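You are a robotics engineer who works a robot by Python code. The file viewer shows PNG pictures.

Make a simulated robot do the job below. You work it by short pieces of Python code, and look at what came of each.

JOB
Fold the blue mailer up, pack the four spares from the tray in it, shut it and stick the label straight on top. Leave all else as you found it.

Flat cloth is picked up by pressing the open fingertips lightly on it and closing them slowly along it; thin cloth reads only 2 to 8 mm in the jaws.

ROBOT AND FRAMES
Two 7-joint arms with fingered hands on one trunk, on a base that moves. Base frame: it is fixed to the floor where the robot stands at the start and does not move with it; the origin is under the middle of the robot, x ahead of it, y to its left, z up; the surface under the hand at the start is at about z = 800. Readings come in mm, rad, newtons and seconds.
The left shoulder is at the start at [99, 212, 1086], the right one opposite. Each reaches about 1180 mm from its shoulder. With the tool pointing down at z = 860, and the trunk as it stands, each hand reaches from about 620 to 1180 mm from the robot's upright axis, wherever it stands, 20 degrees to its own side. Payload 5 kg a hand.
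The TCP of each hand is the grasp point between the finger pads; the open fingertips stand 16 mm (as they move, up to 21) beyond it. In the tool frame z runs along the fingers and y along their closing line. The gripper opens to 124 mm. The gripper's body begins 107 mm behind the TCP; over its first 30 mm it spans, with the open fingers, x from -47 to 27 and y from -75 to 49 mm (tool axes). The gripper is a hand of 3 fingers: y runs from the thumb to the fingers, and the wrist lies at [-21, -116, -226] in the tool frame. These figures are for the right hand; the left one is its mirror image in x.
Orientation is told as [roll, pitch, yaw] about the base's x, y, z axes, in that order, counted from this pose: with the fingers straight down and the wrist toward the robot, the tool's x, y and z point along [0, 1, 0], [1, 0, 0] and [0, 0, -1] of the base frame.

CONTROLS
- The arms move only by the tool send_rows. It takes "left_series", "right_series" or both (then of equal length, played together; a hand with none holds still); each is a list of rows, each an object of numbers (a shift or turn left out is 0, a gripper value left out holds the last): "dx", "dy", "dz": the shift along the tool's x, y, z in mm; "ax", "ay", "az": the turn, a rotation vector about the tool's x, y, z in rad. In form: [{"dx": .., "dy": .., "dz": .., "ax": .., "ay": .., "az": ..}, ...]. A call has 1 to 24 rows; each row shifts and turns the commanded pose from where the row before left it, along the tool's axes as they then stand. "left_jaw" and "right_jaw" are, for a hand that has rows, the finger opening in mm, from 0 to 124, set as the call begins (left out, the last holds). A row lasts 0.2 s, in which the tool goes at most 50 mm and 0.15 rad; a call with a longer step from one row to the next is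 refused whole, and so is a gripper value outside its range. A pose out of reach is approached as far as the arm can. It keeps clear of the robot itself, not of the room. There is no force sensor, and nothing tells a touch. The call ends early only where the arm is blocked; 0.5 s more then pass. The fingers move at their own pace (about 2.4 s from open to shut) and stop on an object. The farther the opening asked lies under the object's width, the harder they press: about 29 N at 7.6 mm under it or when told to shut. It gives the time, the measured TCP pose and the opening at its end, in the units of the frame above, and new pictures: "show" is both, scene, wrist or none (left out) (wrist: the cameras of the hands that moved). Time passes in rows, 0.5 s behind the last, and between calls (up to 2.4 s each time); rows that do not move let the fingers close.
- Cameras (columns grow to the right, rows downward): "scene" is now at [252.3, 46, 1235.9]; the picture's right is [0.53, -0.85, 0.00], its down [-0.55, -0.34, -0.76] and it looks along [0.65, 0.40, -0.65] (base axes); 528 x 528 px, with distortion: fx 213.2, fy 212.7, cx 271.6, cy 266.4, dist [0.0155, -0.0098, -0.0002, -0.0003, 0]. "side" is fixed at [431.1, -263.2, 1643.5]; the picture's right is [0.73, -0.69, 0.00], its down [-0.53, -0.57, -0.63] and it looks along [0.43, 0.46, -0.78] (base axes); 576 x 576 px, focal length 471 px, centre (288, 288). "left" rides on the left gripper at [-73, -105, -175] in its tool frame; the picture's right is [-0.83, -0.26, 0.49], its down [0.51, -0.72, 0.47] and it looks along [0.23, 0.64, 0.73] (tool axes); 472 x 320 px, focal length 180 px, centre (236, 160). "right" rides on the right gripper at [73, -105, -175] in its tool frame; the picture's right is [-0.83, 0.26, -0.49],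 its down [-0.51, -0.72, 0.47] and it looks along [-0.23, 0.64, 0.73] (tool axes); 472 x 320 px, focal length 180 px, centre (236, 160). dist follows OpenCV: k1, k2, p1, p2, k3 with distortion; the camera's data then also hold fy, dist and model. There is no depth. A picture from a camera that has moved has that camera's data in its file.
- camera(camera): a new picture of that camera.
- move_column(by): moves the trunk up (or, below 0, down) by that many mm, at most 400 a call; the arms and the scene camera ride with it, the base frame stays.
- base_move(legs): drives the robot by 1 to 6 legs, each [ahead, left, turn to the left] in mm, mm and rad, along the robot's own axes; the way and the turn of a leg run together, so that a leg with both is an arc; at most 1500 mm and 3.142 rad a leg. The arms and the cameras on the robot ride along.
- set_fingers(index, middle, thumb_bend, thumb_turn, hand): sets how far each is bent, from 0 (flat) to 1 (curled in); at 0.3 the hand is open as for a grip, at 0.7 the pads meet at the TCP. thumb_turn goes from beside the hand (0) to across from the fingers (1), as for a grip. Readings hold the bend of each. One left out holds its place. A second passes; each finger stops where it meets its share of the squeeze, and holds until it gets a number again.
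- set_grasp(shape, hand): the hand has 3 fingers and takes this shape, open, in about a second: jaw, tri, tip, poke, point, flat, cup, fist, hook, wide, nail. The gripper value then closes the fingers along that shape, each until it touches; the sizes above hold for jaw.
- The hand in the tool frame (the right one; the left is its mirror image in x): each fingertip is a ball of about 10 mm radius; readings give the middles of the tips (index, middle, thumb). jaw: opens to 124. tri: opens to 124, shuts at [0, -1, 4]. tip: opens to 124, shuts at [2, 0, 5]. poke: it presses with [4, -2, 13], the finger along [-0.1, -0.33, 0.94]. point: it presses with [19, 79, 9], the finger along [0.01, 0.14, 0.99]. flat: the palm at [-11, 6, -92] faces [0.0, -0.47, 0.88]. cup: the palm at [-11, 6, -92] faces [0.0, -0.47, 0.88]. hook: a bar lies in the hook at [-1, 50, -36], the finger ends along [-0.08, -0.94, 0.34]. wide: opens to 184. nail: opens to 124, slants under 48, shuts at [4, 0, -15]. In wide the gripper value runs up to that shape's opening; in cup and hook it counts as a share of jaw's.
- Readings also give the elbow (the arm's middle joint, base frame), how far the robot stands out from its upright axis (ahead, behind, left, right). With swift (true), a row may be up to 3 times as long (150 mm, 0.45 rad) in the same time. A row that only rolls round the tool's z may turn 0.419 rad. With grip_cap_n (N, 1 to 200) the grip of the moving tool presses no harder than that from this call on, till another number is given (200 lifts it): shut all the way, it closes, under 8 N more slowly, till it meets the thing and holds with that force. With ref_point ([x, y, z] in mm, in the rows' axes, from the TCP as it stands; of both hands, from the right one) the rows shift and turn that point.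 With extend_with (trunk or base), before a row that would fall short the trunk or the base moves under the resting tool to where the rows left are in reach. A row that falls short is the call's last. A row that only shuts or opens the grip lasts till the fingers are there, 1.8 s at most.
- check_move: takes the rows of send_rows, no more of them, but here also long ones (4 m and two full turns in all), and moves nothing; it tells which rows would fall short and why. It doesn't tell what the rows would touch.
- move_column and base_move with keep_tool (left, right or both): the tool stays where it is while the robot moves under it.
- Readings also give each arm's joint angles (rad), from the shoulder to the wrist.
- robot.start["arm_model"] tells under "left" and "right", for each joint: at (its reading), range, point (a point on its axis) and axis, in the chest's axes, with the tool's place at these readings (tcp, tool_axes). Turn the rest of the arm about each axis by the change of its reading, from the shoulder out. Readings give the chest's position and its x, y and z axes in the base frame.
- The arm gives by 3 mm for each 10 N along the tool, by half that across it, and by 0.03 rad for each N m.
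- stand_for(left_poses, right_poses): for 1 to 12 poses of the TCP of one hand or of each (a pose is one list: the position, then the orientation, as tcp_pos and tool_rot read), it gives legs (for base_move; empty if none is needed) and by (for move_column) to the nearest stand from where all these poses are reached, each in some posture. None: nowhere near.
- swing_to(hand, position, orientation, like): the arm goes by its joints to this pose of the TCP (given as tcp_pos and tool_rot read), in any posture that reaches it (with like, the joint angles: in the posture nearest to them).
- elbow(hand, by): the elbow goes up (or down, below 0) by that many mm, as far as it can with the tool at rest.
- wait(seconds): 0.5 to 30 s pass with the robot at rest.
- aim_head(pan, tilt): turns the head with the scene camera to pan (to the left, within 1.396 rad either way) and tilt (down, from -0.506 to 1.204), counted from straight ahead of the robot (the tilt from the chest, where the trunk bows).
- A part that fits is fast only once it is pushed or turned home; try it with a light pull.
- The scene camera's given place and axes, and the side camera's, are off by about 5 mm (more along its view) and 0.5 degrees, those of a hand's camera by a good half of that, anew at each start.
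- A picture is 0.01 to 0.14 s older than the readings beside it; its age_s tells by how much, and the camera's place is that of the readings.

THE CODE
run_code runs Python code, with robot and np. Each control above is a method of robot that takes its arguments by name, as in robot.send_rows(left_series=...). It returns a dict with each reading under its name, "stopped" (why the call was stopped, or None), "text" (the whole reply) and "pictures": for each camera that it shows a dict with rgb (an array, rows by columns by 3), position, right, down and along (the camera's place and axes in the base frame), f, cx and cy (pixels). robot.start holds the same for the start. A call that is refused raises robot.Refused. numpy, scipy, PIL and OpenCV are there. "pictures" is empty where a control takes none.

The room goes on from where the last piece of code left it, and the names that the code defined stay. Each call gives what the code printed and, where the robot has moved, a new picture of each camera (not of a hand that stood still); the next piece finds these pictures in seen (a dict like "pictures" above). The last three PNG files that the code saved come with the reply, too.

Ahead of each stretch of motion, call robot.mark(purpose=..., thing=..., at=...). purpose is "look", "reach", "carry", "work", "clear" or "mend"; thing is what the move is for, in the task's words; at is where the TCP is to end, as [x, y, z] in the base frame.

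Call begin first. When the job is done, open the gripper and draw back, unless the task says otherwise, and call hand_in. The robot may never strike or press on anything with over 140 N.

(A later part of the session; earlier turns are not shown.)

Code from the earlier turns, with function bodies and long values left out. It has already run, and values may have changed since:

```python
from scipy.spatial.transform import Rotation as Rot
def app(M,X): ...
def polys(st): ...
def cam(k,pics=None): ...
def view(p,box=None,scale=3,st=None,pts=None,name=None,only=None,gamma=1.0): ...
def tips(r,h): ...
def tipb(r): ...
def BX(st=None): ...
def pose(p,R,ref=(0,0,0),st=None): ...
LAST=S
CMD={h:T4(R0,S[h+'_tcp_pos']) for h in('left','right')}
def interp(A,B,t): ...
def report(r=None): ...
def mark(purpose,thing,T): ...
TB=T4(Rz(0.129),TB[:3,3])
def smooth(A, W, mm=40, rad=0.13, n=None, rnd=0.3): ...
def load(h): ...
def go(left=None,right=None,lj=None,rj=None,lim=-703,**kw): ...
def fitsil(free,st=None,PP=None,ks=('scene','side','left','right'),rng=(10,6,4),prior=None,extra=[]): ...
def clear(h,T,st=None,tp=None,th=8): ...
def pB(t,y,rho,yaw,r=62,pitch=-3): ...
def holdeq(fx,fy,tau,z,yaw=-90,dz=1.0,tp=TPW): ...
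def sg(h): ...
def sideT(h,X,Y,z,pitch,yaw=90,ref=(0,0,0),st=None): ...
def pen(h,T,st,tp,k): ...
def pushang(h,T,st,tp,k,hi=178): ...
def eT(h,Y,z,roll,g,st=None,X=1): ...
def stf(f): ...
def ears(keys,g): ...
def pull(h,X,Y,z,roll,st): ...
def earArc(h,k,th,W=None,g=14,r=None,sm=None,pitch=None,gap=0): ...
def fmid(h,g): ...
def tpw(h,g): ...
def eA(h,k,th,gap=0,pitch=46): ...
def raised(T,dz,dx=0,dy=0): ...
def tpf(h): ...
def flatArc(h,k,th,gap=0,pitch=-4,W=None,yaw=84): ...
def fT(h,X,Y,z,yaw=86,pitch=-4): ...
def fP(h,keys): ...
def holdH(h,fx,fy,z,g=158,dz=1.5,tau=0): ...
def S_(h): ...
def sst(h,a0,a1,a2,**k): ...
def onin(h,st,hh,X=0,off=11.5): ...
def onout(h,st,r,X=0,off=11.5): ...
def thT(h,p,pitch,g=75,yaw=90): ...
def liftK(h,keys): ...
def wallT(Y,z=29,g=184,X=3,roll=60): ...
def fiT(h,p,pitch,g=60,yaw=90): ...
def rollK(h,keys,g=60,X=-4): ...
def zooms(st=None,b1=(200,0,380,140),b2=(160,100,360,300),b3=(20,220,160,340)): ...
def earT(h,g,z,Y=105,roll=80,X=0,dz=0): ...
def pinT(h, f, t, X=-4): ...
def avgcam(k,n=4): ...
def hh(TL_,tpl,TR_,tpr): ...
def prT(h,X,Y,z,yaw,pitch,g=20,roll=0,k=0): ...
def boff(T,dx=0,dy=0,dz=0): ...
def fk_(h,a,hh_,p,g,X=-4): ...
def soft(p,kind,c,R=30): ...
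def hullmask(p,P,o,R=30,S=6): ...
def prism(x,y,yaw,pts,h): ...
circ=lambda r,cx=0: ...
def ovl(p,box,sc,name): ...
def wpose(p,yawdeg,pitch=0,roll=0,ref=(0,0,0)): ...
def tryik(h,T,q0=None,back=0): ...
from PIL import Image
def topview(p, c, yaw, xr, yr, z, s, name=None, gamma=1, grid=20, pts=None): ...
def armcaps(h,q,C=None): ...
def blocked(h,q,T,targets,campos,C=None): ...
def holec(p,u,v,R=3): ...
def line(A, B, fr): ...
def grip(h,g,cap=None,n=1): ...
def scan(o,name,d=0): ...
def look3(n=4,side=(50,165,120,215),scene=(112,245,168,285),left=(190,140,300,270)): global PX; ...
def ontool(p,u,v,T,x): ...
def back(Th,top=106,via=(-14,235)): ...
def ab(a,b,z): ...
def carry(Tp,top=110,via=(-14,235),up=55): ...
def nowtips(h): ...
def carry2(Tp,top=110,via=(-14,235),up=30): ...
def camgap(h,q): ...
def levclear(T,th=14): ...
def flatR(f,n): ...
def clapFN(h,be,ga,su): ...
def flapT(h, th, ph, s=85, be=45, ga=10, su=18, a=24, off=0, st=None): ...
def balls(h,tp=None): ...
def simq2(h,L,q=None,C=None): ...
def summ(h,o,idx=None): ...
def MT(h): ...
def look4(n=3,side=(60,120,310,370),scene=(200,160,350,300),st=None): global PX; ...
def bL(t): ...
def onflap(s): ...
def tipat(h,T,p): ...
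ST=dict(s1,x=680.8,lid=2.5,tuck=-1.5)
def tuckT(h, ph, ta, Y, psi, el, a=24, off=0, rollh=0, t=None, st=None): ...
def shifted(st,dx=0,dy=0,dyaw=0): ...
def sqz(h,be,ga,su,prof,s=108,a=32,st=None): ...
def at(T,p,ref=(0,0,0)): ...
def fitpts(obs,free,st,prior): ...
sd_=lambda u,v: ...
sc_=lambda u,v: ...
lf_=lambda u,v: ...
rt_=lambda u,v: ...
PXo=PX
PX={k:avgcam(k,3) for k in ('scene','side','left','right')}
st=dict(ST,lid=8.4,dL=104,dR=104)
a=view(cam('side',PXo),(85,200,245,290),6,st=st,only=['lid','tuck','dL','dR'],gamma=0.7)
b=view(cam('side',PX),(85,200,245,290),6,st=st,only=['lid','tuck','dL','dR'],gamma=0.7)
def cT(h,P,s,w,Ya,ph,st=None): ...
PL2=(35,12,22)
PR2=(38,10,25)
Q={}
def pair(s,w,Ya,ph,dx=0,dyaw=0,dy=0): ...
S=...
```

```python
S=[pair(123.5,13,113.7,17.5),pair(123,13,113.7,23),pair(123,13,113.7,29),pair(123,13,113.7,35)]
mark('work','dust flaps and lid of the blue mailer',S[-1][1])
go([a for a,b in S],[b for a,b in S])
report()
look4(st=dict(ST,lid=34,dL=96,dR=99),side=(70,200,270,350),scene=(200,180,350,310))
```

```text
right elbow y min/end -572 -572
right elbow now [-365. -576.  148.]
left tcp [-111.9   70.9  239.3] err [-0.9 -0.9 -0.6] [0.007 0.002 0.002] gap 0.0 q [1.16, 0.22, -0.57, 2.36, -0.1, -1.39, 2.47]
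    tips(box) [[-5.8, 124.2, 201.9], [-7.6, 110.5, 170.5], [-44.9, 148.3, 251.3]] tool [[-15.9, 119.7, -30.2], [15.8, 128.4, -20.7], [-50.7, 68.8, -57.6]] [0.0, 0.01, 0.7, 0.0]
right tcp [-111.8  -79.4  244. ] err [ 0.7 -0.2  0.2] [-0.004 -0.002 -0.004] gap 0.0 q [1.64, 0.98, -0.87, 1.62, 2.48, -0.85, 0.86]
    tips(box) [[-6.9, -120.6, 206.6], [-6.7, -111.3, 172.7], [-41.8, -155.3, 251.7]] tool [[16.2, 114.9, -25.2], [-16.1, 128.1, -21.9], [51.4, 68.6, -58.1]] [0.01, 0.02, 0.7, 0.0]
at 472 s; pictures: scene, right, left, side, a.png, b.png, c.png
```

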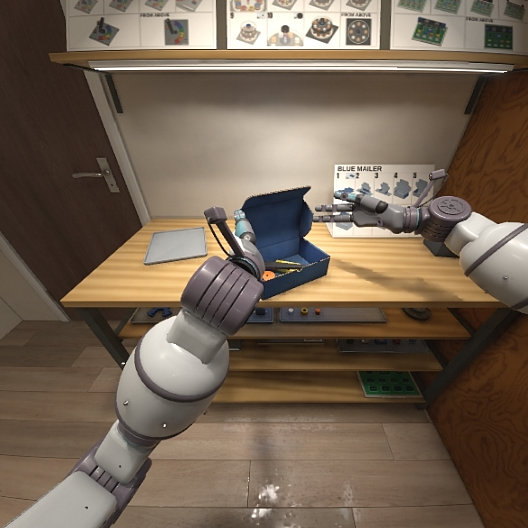

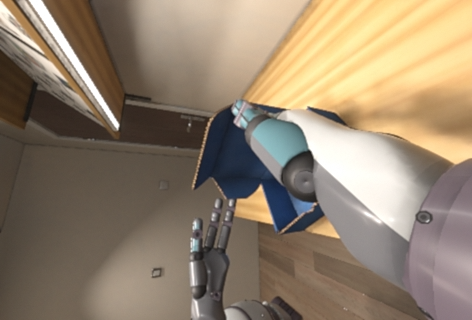

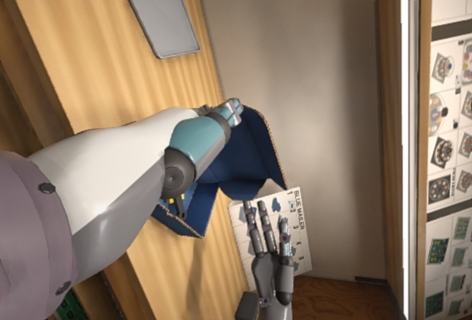

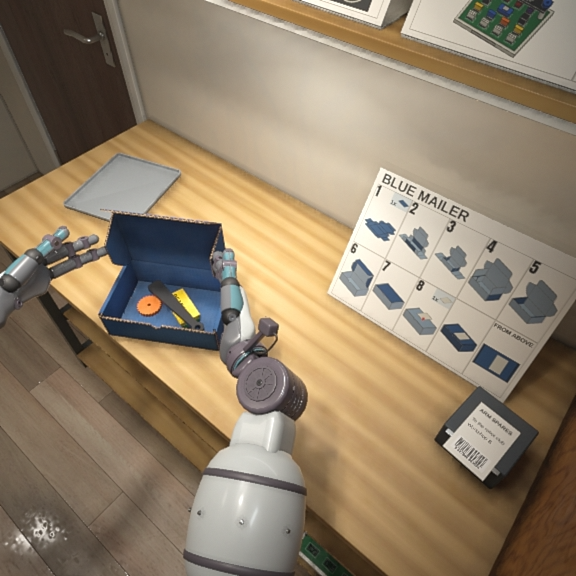

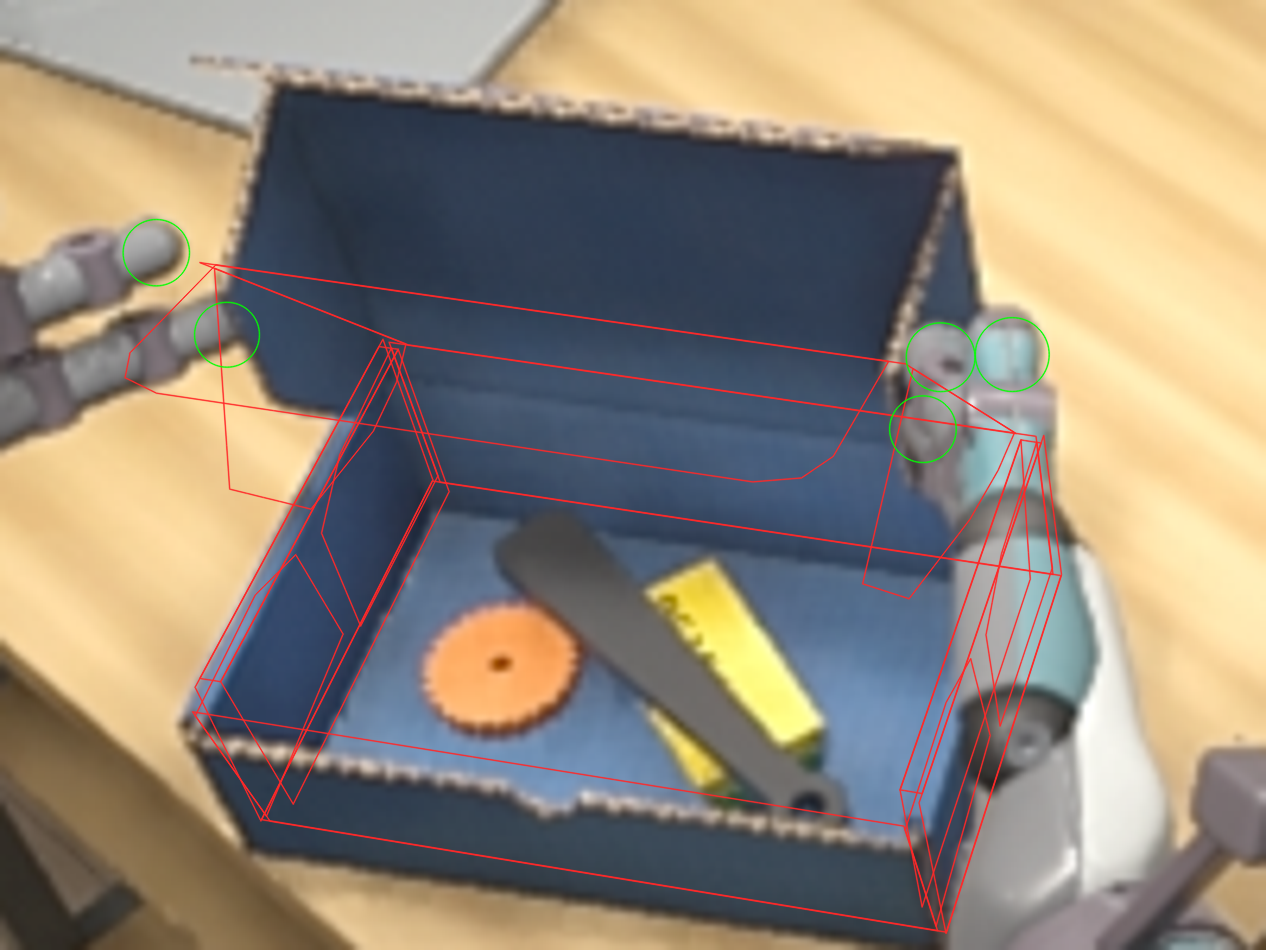

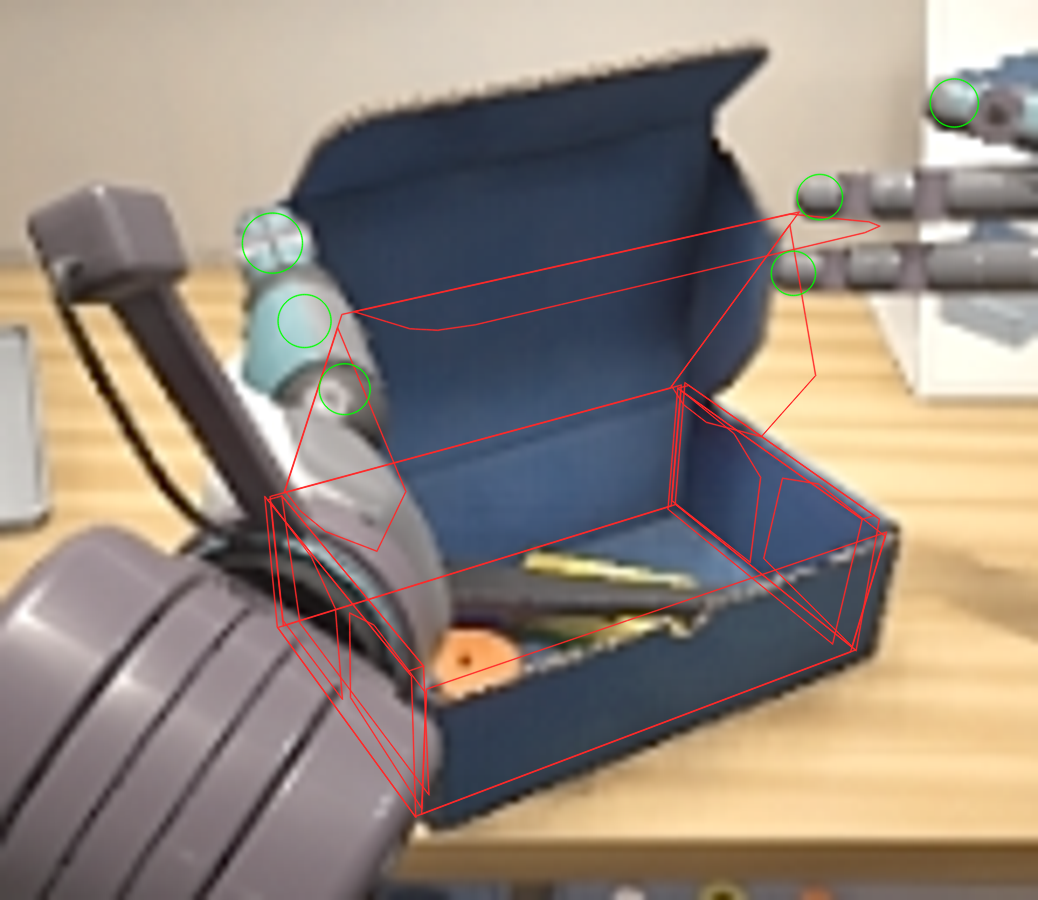

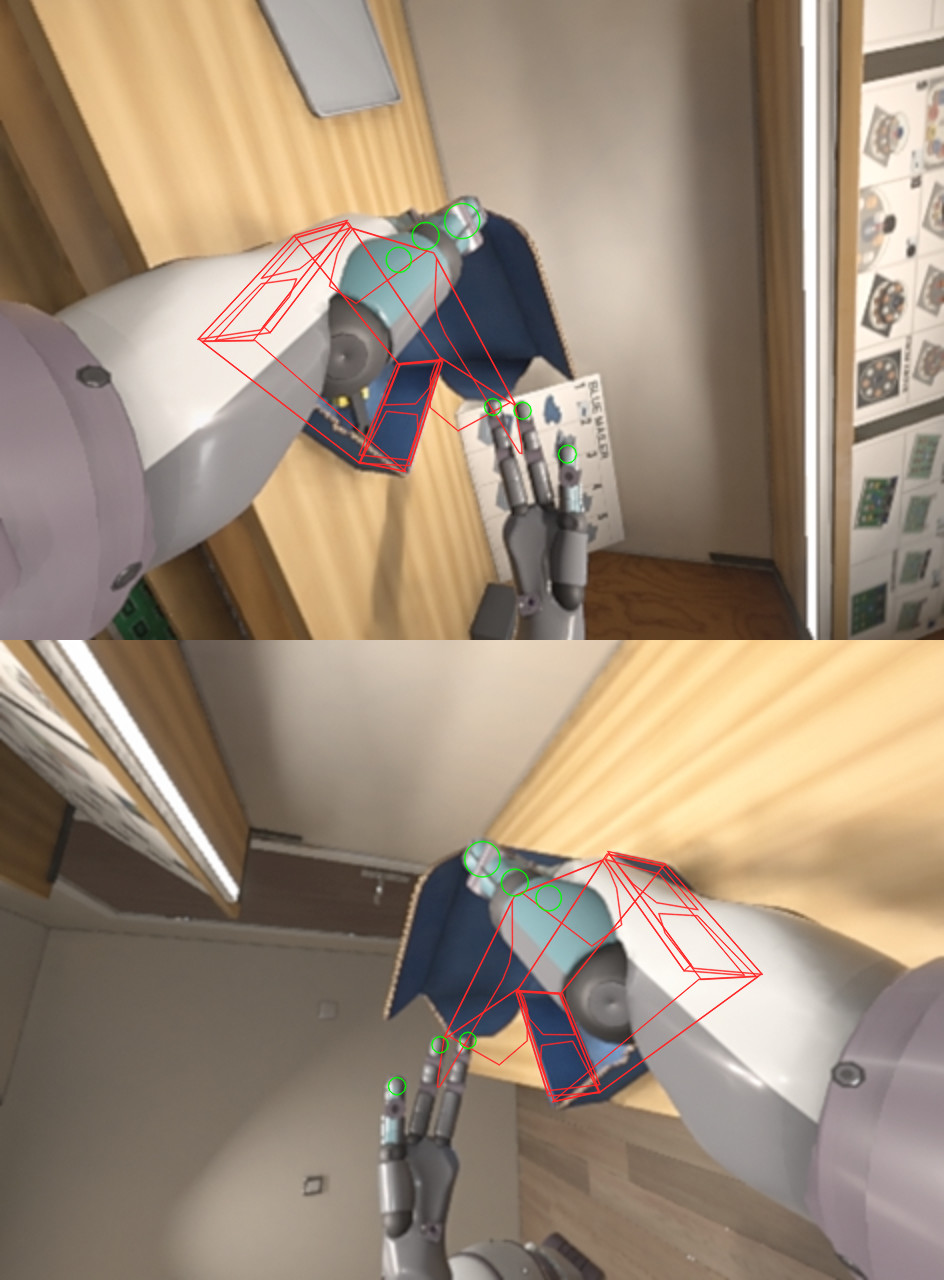

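```python
sd_=lambda u,v:(70+u/6.333,200+v/6.333); sc_=lambda u,v:(200+u/6.923,180+v/6.923); lf_=lambda u,v:(u/2,v/2); rt_=lambda u,v:(u/2,(v-640)/2)
obs=[('side','lid',2,sd_(958,152)),('side','tuck',2,sd_(194,60)),('side','dL',3,sd_(272,400)),('side','dL',4,sd_(225,288)),('side','F',0,sd_(250,850)),('side','F',1,sd_(186,737)),('side','dR',4,sd_(890,358)),
('scene','lid',2,sc_(715,108)),('scene','tuck',5,sc_(768,54)),('scene','dR',4,sc_(770,232)),('scene','dR',3,sc_(764,345)),('scene','F',0,sc_(437,828)),('scene','F',3,sc_(872,657)),('scene','F',2,sc_(898,537)),
('right','tuck',2,rt_(387,1018)),('right','lid',1,rt_(427,997)),('left','tuck',5,lf_(572,375)),('left','lid',2,lf_(536,357))]
s2=fitpts(obs,['x','y','yaw','lid','tuck','dL','dR'],dict(ST,lid=4,dL=100,dR=100),{'x':10,'y':10,'yaw':.05,'lid':5,'tuck':3,'dL':8,'dR':8})
s3=fitsil(['x','y','yaw'],st=s2,prior={'x':2,'y':2,'yaw':.015},rng=(3,2.5))
view(cam('side',PX),(70,200,270,350),6,name='a.png',st=s2,pts=tipb(LAST),gamma=0.7)
view(cam('scene',PX),(200,180,350,310),7,name='b.png',st=s2,pts=tipb(LAST),gamma=0.7)
B2=np.linalg.inv(BX(s2)); TBi=np.linalg.inv(TB)
for h in('left','right'): print(h,np.round(app(B2,tips(LAST,h)),1).tolist())
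print(np.round(app(B2,polys(s2)['dL'])).tolist())
print('corners in bench frame',np.round(app(TBi,app(BX(s2),[(-77,120,0),(-77,-120,0),(77,120,0),(77,-120,0),(0,0,0)]))).tolist())
print('base',np.round(app(TBi,(-172.8,285.7,0))), 'shoulders',np.round(app(TBi,[(-115,500,1085),(-65,85,1085)])).tolist())
```

```text
{'x': 674.6, 'y': 347.2, 'yaw': 0.649, 'lid': 3.7, 'tuck': 44.3, 'dL': 92.8, 'dR': 97.5}
[[-0.2, -1.6], [-0.8, -0.1], [0.9, -0.3], [-0.5, -0.7], [2.1, -0.3], [-0.1, 0.5], [-0.2, 1.6], [-0.4, 0.5], [0.1, -1.4], [0.7, -0.2], [-1.1, -0.4], [0.1, -0.1], [-1.4, -0.0], [0.3, -0.1], [-0.7, 1.7], [-4.8, -1.0], [1.1, 3.8], [2.6, 0.0]]
x=675.5(0) y=347.9(0) yaw=0.653(0.003) | n 411 med 0.49
left [[5.2, 125.0, 201.9], [3.1, 111.4, 170.5], [-33.4, 149.9, 251.3]]
right [[-0.8, -119.7, 206.6], [-0.3, -110.4, 172.7], [-36.4, -153.7, 251.7]]
[[76.0, 110.0, 80.0], [62.0, 109.0, 84.0], [42.0, 108.0, 98.0], [8.0, 106.0, 137.0], [4.0, 106.0, 193.0], [67.0, 110.0, 218.0]]
corners in bench frame [[2.0, 36.0, 0.0], [121.0, -172.0, 0.0], [135.0, 113.0, 0.0], [254.0, -95.0, 0.0], [128.0, -29.0, 0.0]]
base [-720.   19. -800.] shoulders [[-635.0, 224.0, 285.0], [-639.0, -194.0, 285.0]]
at 472 s; pictures: a.png, b.png
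```

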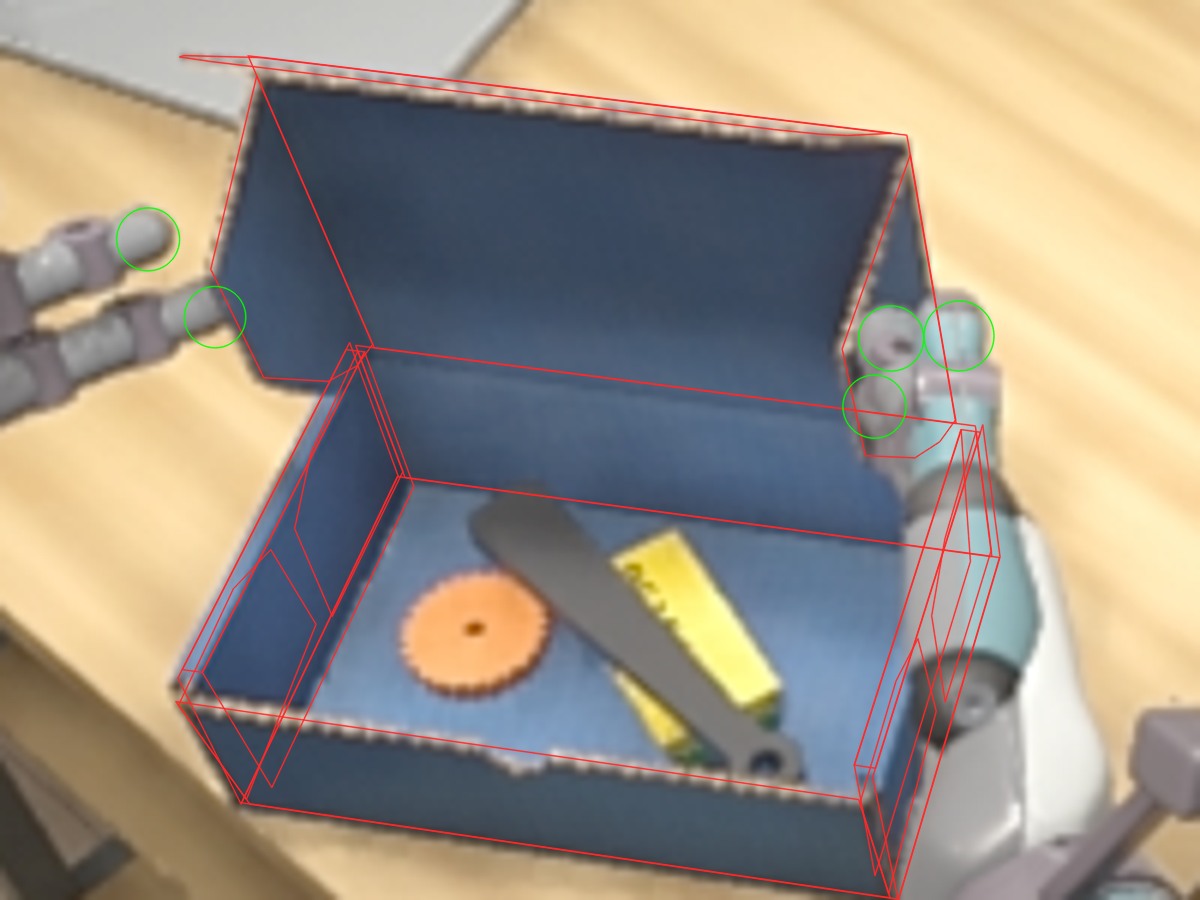

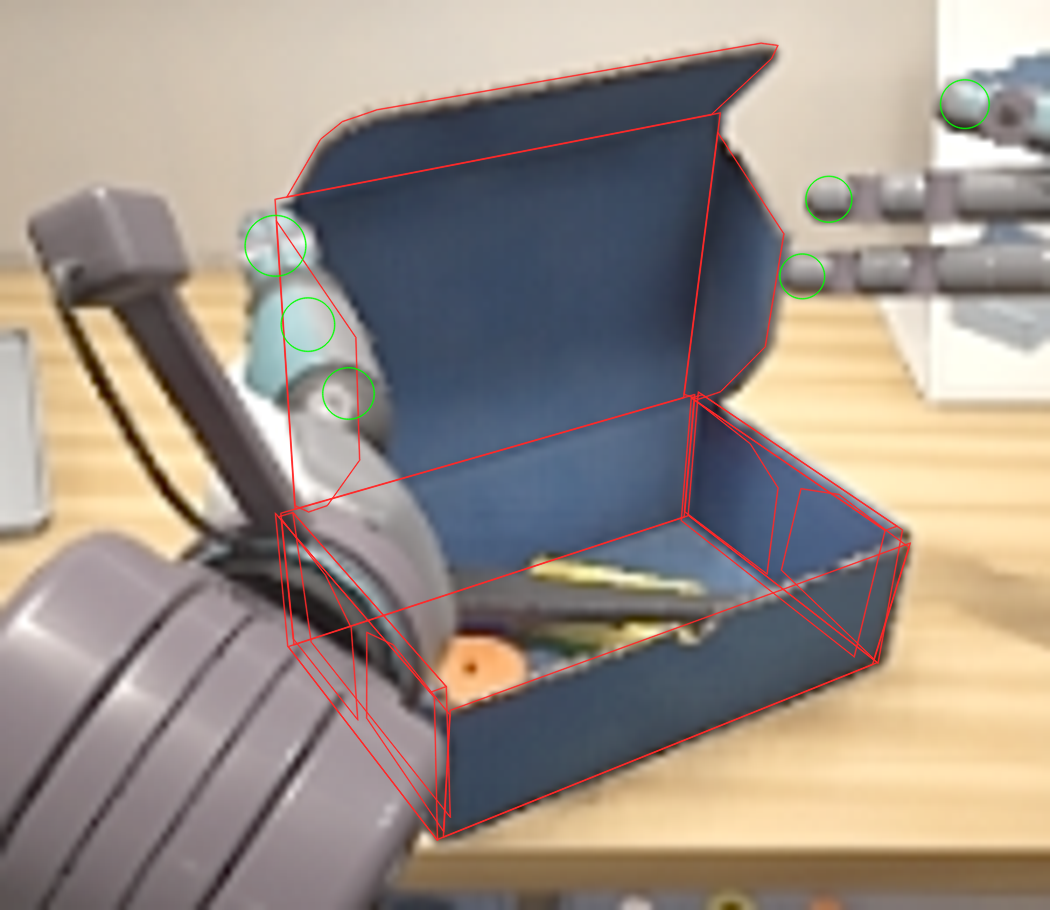

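```python
ST.update(x=675.0,y=347.5,yaw=0.651,lid=3.7,tuck=43,dL=95,dR=98); Bi=np.linalg.inv(BX())
IT=np.array([16.2,114.9,-25.2])
def pdR(psi,el,roll):
    ps_,e=np.radians([psi,el]); f=np.array([np.cos(ps_)*np.cos(e),np.sin(ps_)*np.cos(e),np.sin(e)])
    n=np.array([np.cos(ps_)*np.sin(e),np.sin(ps_)*np.sin(e),-np.cos(e)]); return flatR(f,Rot.from_rotvec(f*np.radians(roll)).apply(n))
stn=shifted(ST,28,0,-0.04); stn.update(lid=4,dL=72,dR=74)
for psi,el,roll in[(0,-5,-16),(10,-5,-16),(20,-5,-16),(10,-12,-16),(20,-12,-16),(-10,-5,-16)]:
    R=pdR(psi,el,roll); P=[(20,-105,305),(70,-85,290),(50,-85,262),(48,-63,258),(25,-63,232),(0,-63,205),(-30,-90,175),(-70,-90,128)]
    Ts=[pose(p,R,IT,st=stn) for p in P]
    LL=smooth(CMD['right'],[raised(CMD['right'],0,30,-30),Ts[0]])+Ts; o=simq2('right',LL)
    print(psi,el,roll,summ('right',o),'m',[round(x[2],2) for x in o[-8:]],'mid',np.round(R@(np.array([-16,41,7])-IT)),'wrist',np.round(R@(np.array([-21,-116,-226])-IT)))
print([ (j['range']) for j in robot.start['arm_model']['right']['joints']] if 'joints' in robot.start['arm_model']['right'] else robot.start['arm_model']['right'])
```

```text
0 -5 -16 e0.000 m0.41 elbY-611 elbZ135..223 cam110 [1.44, 1.12, -0.98, 2.06, 0.28, -0.47, 0.72] m [np.float64(0.62), np.float64(0.71), np.float64(0.66), np.float64(0.62), np.float64(0.57), np.float64(0.52), np.float64(0.5), np.float64(0.45)] mid [-35. -52. -60.] wrist [-305.  -42.   16.]
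10 -5 -16 e0.000 m0.41 elbY-612 elbZ140..199 cam110 [1.46, 1.12, -0.96, 1.95, 0.88, -0.28, 0.11] m [np.float64(0.74), np.float64(0.83), np.float64(0.77), np.float64(0.73), np.float64(0.68), np.float64(0.63), np.float64(0.62), np.float64(0.56)] mid [-25. -57. -60.] wrist [-293.  -94.   16.]
20 -5 -16 e0.000 m0.41 elbY-595 elbZ107..175 cam107 [1.37, 1.04, -0.79, 1.81, 1.76, -0.39, -0.85] m [np.float64(0.89), np.float64(0.98), np.float64(0.92), np.float64(0.87), np.float64(0.82), np.float64(0.76), np.float64(0.76), np.float64(0.7)] mid [-15. -60. -60.] wrist [-272. -143.   16.]
10 -12 -16 e0.000 m0.41 elbY-617 elbZ145..215 cam110 [1.59, 1.15, -1.05, 1.96, 1.03, -0.41, 0.03] m [np.float64(0.76), np.float64(0.84), np.float64(0.79), np.float64(0.74), np.float64(0.68), np.float64(0.63), np.float64(0.61), np.float64(0.55)] mid [-32. -58. -56.] wrist [-289.  -93.   53.]
20 -12 -16 e0.000 m0.41 elbY-602 elbZ138..193 cam106 [1.5, 1.08, -0.88, 1.83, 1.63, -0.5, -0.66] m [np.float64(0.91), np.float64(0.99), np.float64(0.93), np.float64(0.88), np.float64(0.82), np.float64(0.76), np.float64(0.75), np.float64(0.69)] mid [-22. -63. -56.] wrist [-268. -142.   53.]
-10 -5 -16 e0.000 m0.36 elbY-608 elbZ146..242 cam110 [1.6, 1.11, -1.19, 2.15, 0.02, -0.74, 1.04] m [np.float64(0.53), np.float64(0.63), np.float64(0.57), np.float64(0.54), np.float64(0.49), np.float64(0.44), np.float64(0.42), np.float64(0.36)] mid [-43. -45. -60.] wrist [-308.   12.   16.]
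{'at': [2.10749, 0.35029, -1.31127, 1.88618, -2.24188, 1.73538, -1.75667], 'range': [[-1.15192, 2.96706], [-0.40143, 2.56563], [-2.56563, 2.56563], [0.03491, 2.51327], [-2.86234, 2.86234], [-2.00713, 2.00713], [-3.00197, 3.00197]], 'point': [[20.0, -128.0, 0.0], [20.0, -211.7, 0.0], [135.8, -261.0, 68.9], [411.7, -343.3, 243.8], [426.2, -207.9, 295.9], [395.0, 83.2, 362.5], [447.6, 83.2, 346.6]], 'axis': [[0.0, -1.0, 0.0], [0.5113, 0.0, -0.8594], [0.8072, -0.3432, 0.4803], [-0.5699, -0.241, 0.7856], [-0.1041, 0.9695, 0.2219], [-0.284, 0.1849, -0.9408], [0.9573, -0.0001, -0.289]], 'slides': [False, False, False, False, False, False, False], 'tcp': [621.6, 104.6, 248.9], 'tool_axes': [[0.0001, 1.0, 0.0], [0.8069, -0.0001, 0.5906], [0.5906, -0.0001, -0.8069]]}
at 472 s; pictures: none, as the robot has not moved
```

```python
cl,cr=CMD['left'],CMD['right']
L1=[raised(cl,0,d*45,-1*d) for d in(.2,.45,.75,1)]+[raised(cl,0,49,10),raised(cl,1,53,22),raised(cl,2,55,34)]
R1=[raised(cr,0,d*36,1*d) for d in(.2,.45,.75,1)]+[raised(cr,0,40,-10),raised(cr,1,44,-22),raised(cr,2,46,-34)]
mark('mend','blue mailer',R1[-1])
go(L1,R1)
report()
st=shifted(ST,32,0,-0.04); st.update(lid=4,dL=72,dR=74)
look4(st=st,side=(70,190,270,350),scene=(200,170,350,300))
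```

```text
right elbow y min/end -569 -537
right elbow now [-323. -545.  149.]
left tcp [-44.4 107.1 242.9] err [ 2.  -1.8  1. ] [0.005 0.002 0.001] gap 0.0 q [1.17, 0.33, -0.46, 2.33, 0.05, -1.31, 2.45]
    tips(box) [[62.9, 157.9, 205.4], [62.3, 147.5, 173.1], [24.3, 183.0, 254.8]] tool [[-15.9, 119.7, -30.2], [15.5, 130.7, -23.6], [-50.7, 68.8, -57.6]] [0.0, 0.0, 0.7, 0.0]
right tcp [ -60.4 -108.   246.3] err [-0.3  2.   0.5] [-0.003  0.     0.001] gap 0.0 q [1.71, 0.87, -0.89, 1.43, 2.47, -0.95, 0.83]
    tips(box) [[43.7, -150.9, 208.6], [44.3, -140.0, 176.8], [8.3, -185.1, 253.8]] tool [[16.2, 114.9, -25.2], [-14.7, 127.3, -19.9], [51.4, 68.6, -58.1]] [0.01, 0.01, 0.7, 0.0]
at 474 s; pictures: scene, right, left, side, a.png, b.png, c.png
```

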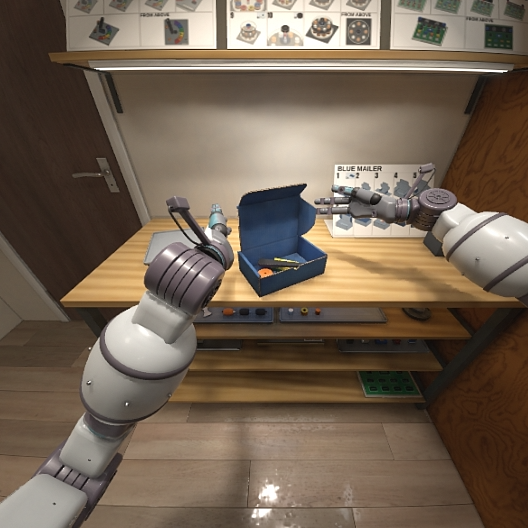

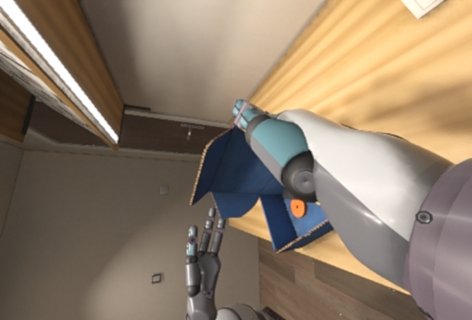

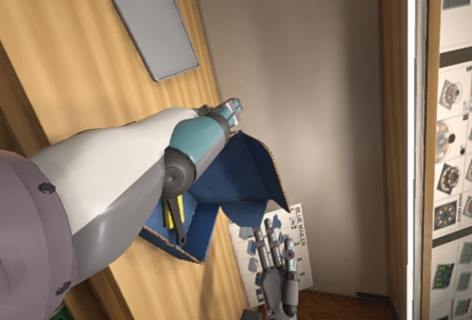

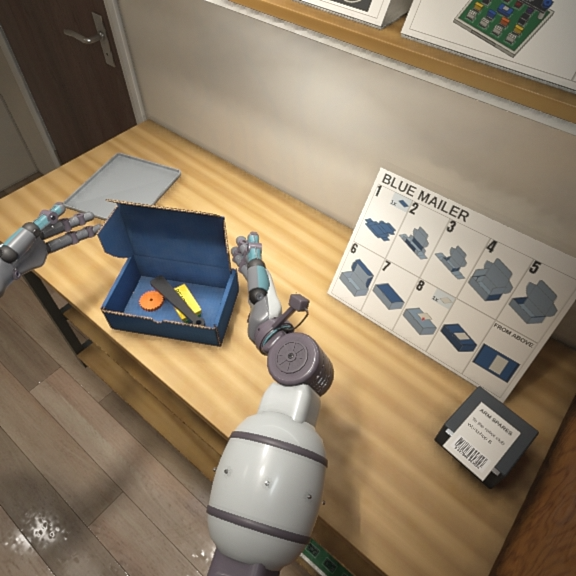

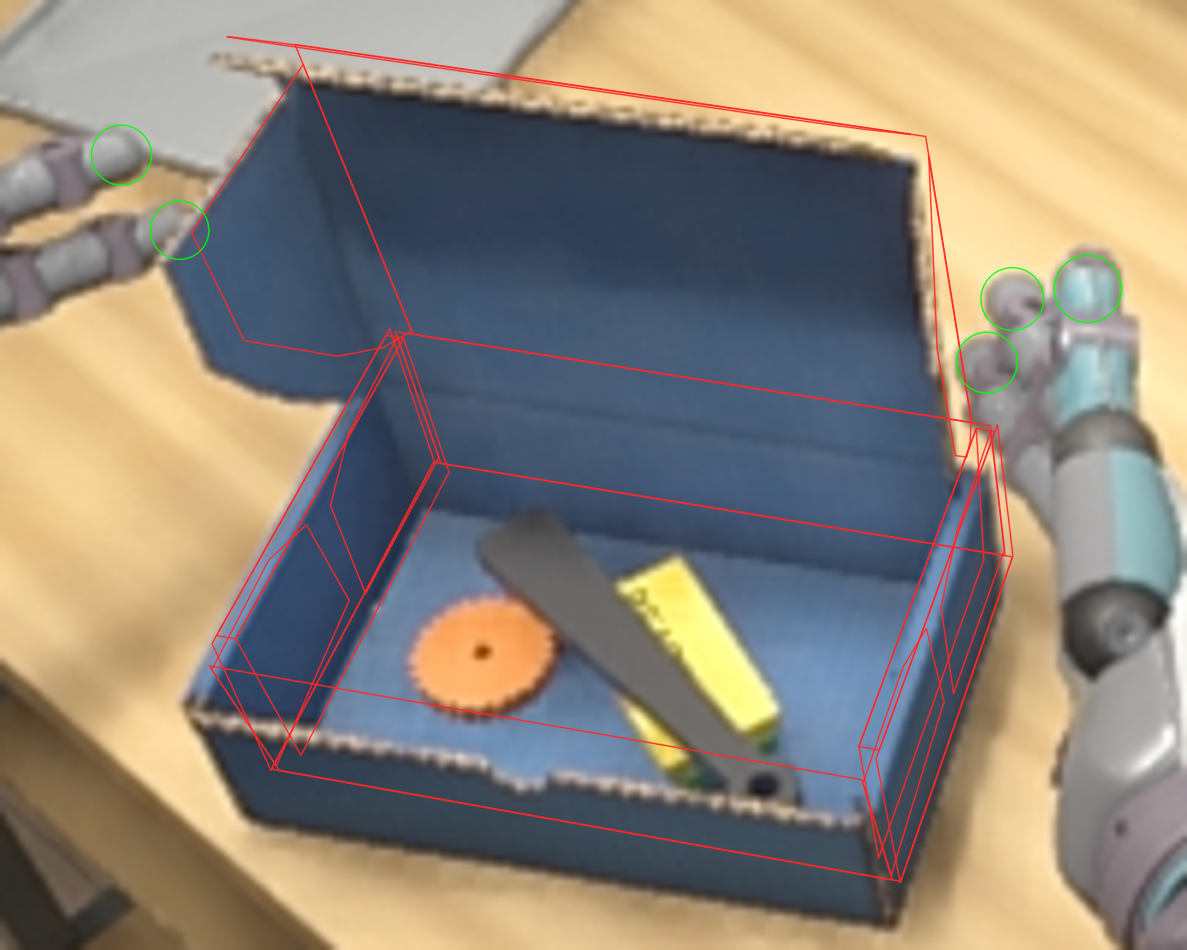

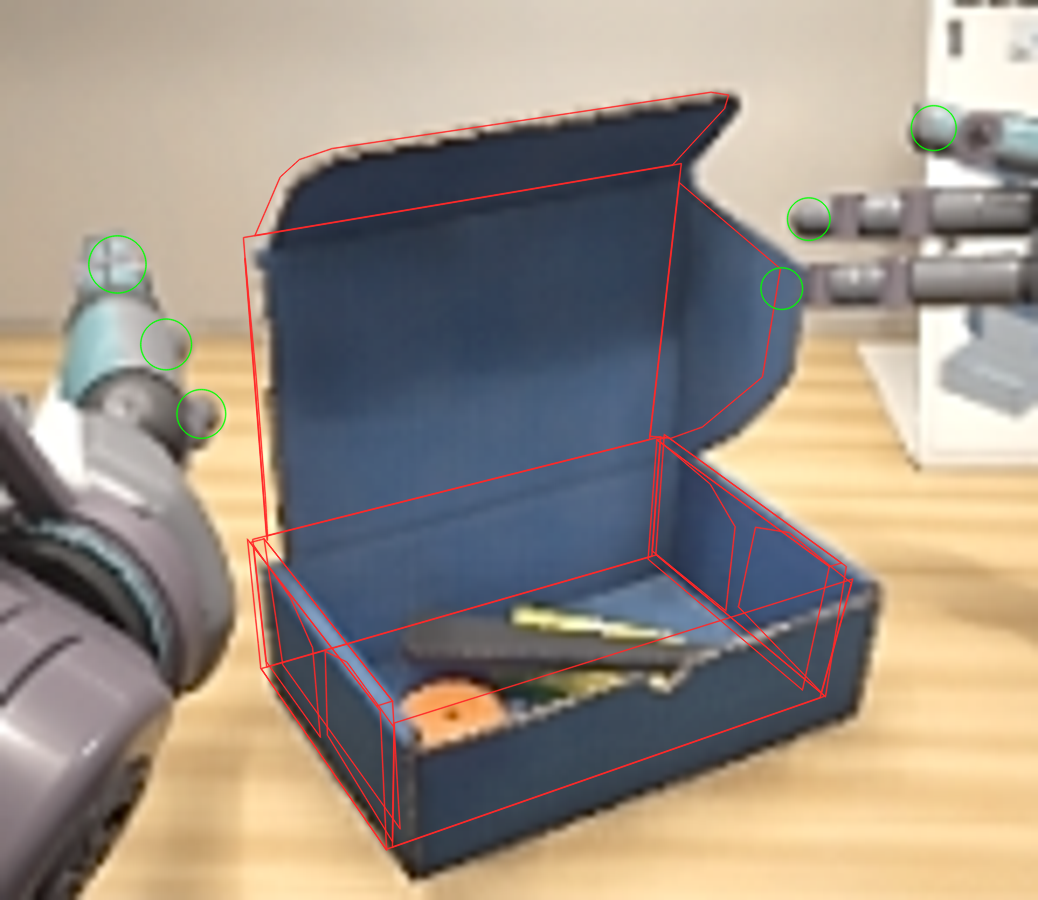

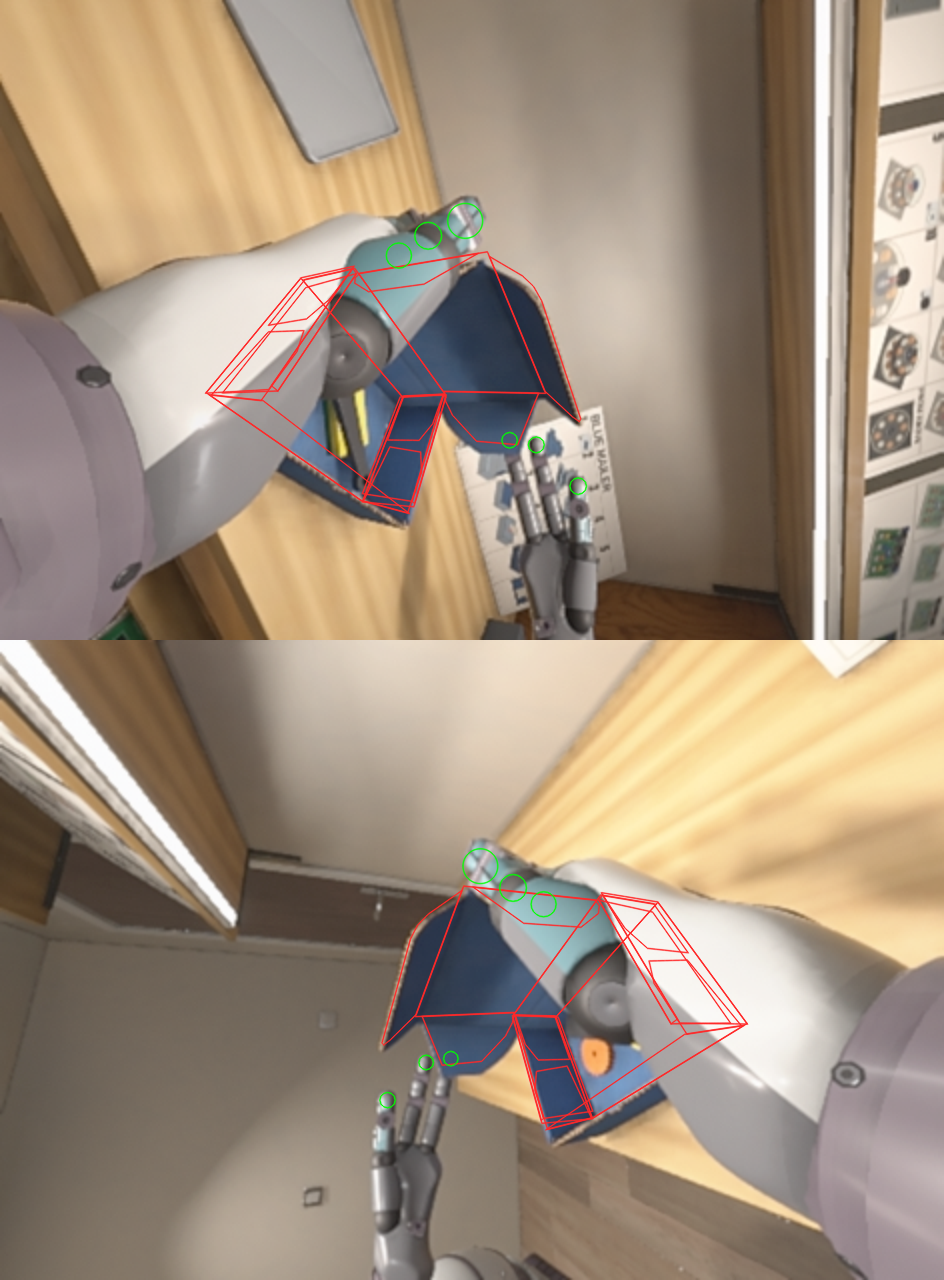

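```python
sd_=lambda u,v:(70+u/5.9375,190+v/5.9375); sc_=lambda u,v:(200+u/6.923,170+v/6.923)
obs=[('side','lid',2,sd_(917,160)),('side','tuck',2,sd_(211,58)),('side','dL',3,sd_(210,368)),('side','dL',4,sd_(163,262)),('side','F',0,sd_(250,818)),('side','F',1,sd_(188,712)),('side','F',3,sd_(893,924)),('side','F',2,sd_(866,826)),('side','B',2,sd_(980,470)),('side','B',3,sd_(1003,588)),
('scene','lid',2,sc_(690,173)),('scene','lid',1,sc_(257,254)),('scene','tuck',5,sc_(738,100)),('scene','dR',4,sc_(804,268)),('scene','dR',3,sc_(793,378)),('scene','F',0,sc_(413,878)),('scene','F',3,sc_(858,713)),('scene','F',2,sc_(880,593)),('scene','F',1,sc_(417,752)),('scene','B',1,sc_(260,566)),('scene','B',0,sc_(272,690)),
('right','tuck',2,rt_(383,1047)),('right','lid',1,rt_(422,1018)),('left','tuck',5,lf_(579,423)),('left','lid',2,lf_(540,394))]
s2=fitpts(obs,['x','y','yaw','B','F','lid','tuck','dL','dR'],dict(shifted(ST,10),lid=-2,dL=72,dR=74),{'x':10,'y':10,'yaw':.05,'lid':5,'tuck':3,'dL':3,'dR':3,'B':4,'F':4})
s3=fitsil(['x','y','yaw'],st=s2,prior={'x':2,'y':2,'yaw':.015},rng=(3,2.5))
view(cam('side',PX),(80,190,260,355),6.2,name='a.png',st=s2,gamma=0.7)
view(cam('side',PX),(80,190,260,355),6.2,name='b.png',gamma=0.6)
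view(cam('scene',PX),(225,175,340,305),8,name='c.png',st=s2,gamma=0.7)
print(np.round(app(np.linalg.inv(BX(s2)),polys(s2)['lid']),1).tolist())
```

```text
{'x': 685.2, 'y': 354.6, 'yaw': 0.628, 'B': 92.6, 'F': 83.9, 'lid': -3.4, 'tuck': 46.1, 'dL': 70.4, 'dR': 72.4}
[[0.1, -1.2], [0.2, -0.5], [0.5, 0.2], [0.3, -1.9], [1.8, 0.2], [0.2, 0.4], [-1.4, -0.3], [-2.0, -0.8], [-0.9, -0.5], [-1.8, 0.3], [0.2, -0.8], [-0.5, -1.2], [0.3, -0.8], [-0.6, -0.7], [-0.9, -0.2], [0.8, -0.4], [-1.7, 0.3], [0.1, 0.2], [0.8, -0.4], [1.6, -0.4], [1.4, -0.2], [-0.5, 2.8], [-3.3, 3.1], [0.8, 2.3], [2.5, 2.3]]
x=686.0(0) y=355.3(0) yaw=0.627(0.003) | n 518 med 0.56
[[73.1, 109.5, 77.5], [75.2, 109.5, 227.5], [75.2, -109.5, 227.5], [73.1, -109.5, 77.5]]
at 474 s; pictures: a.png, b.png, c.png
```

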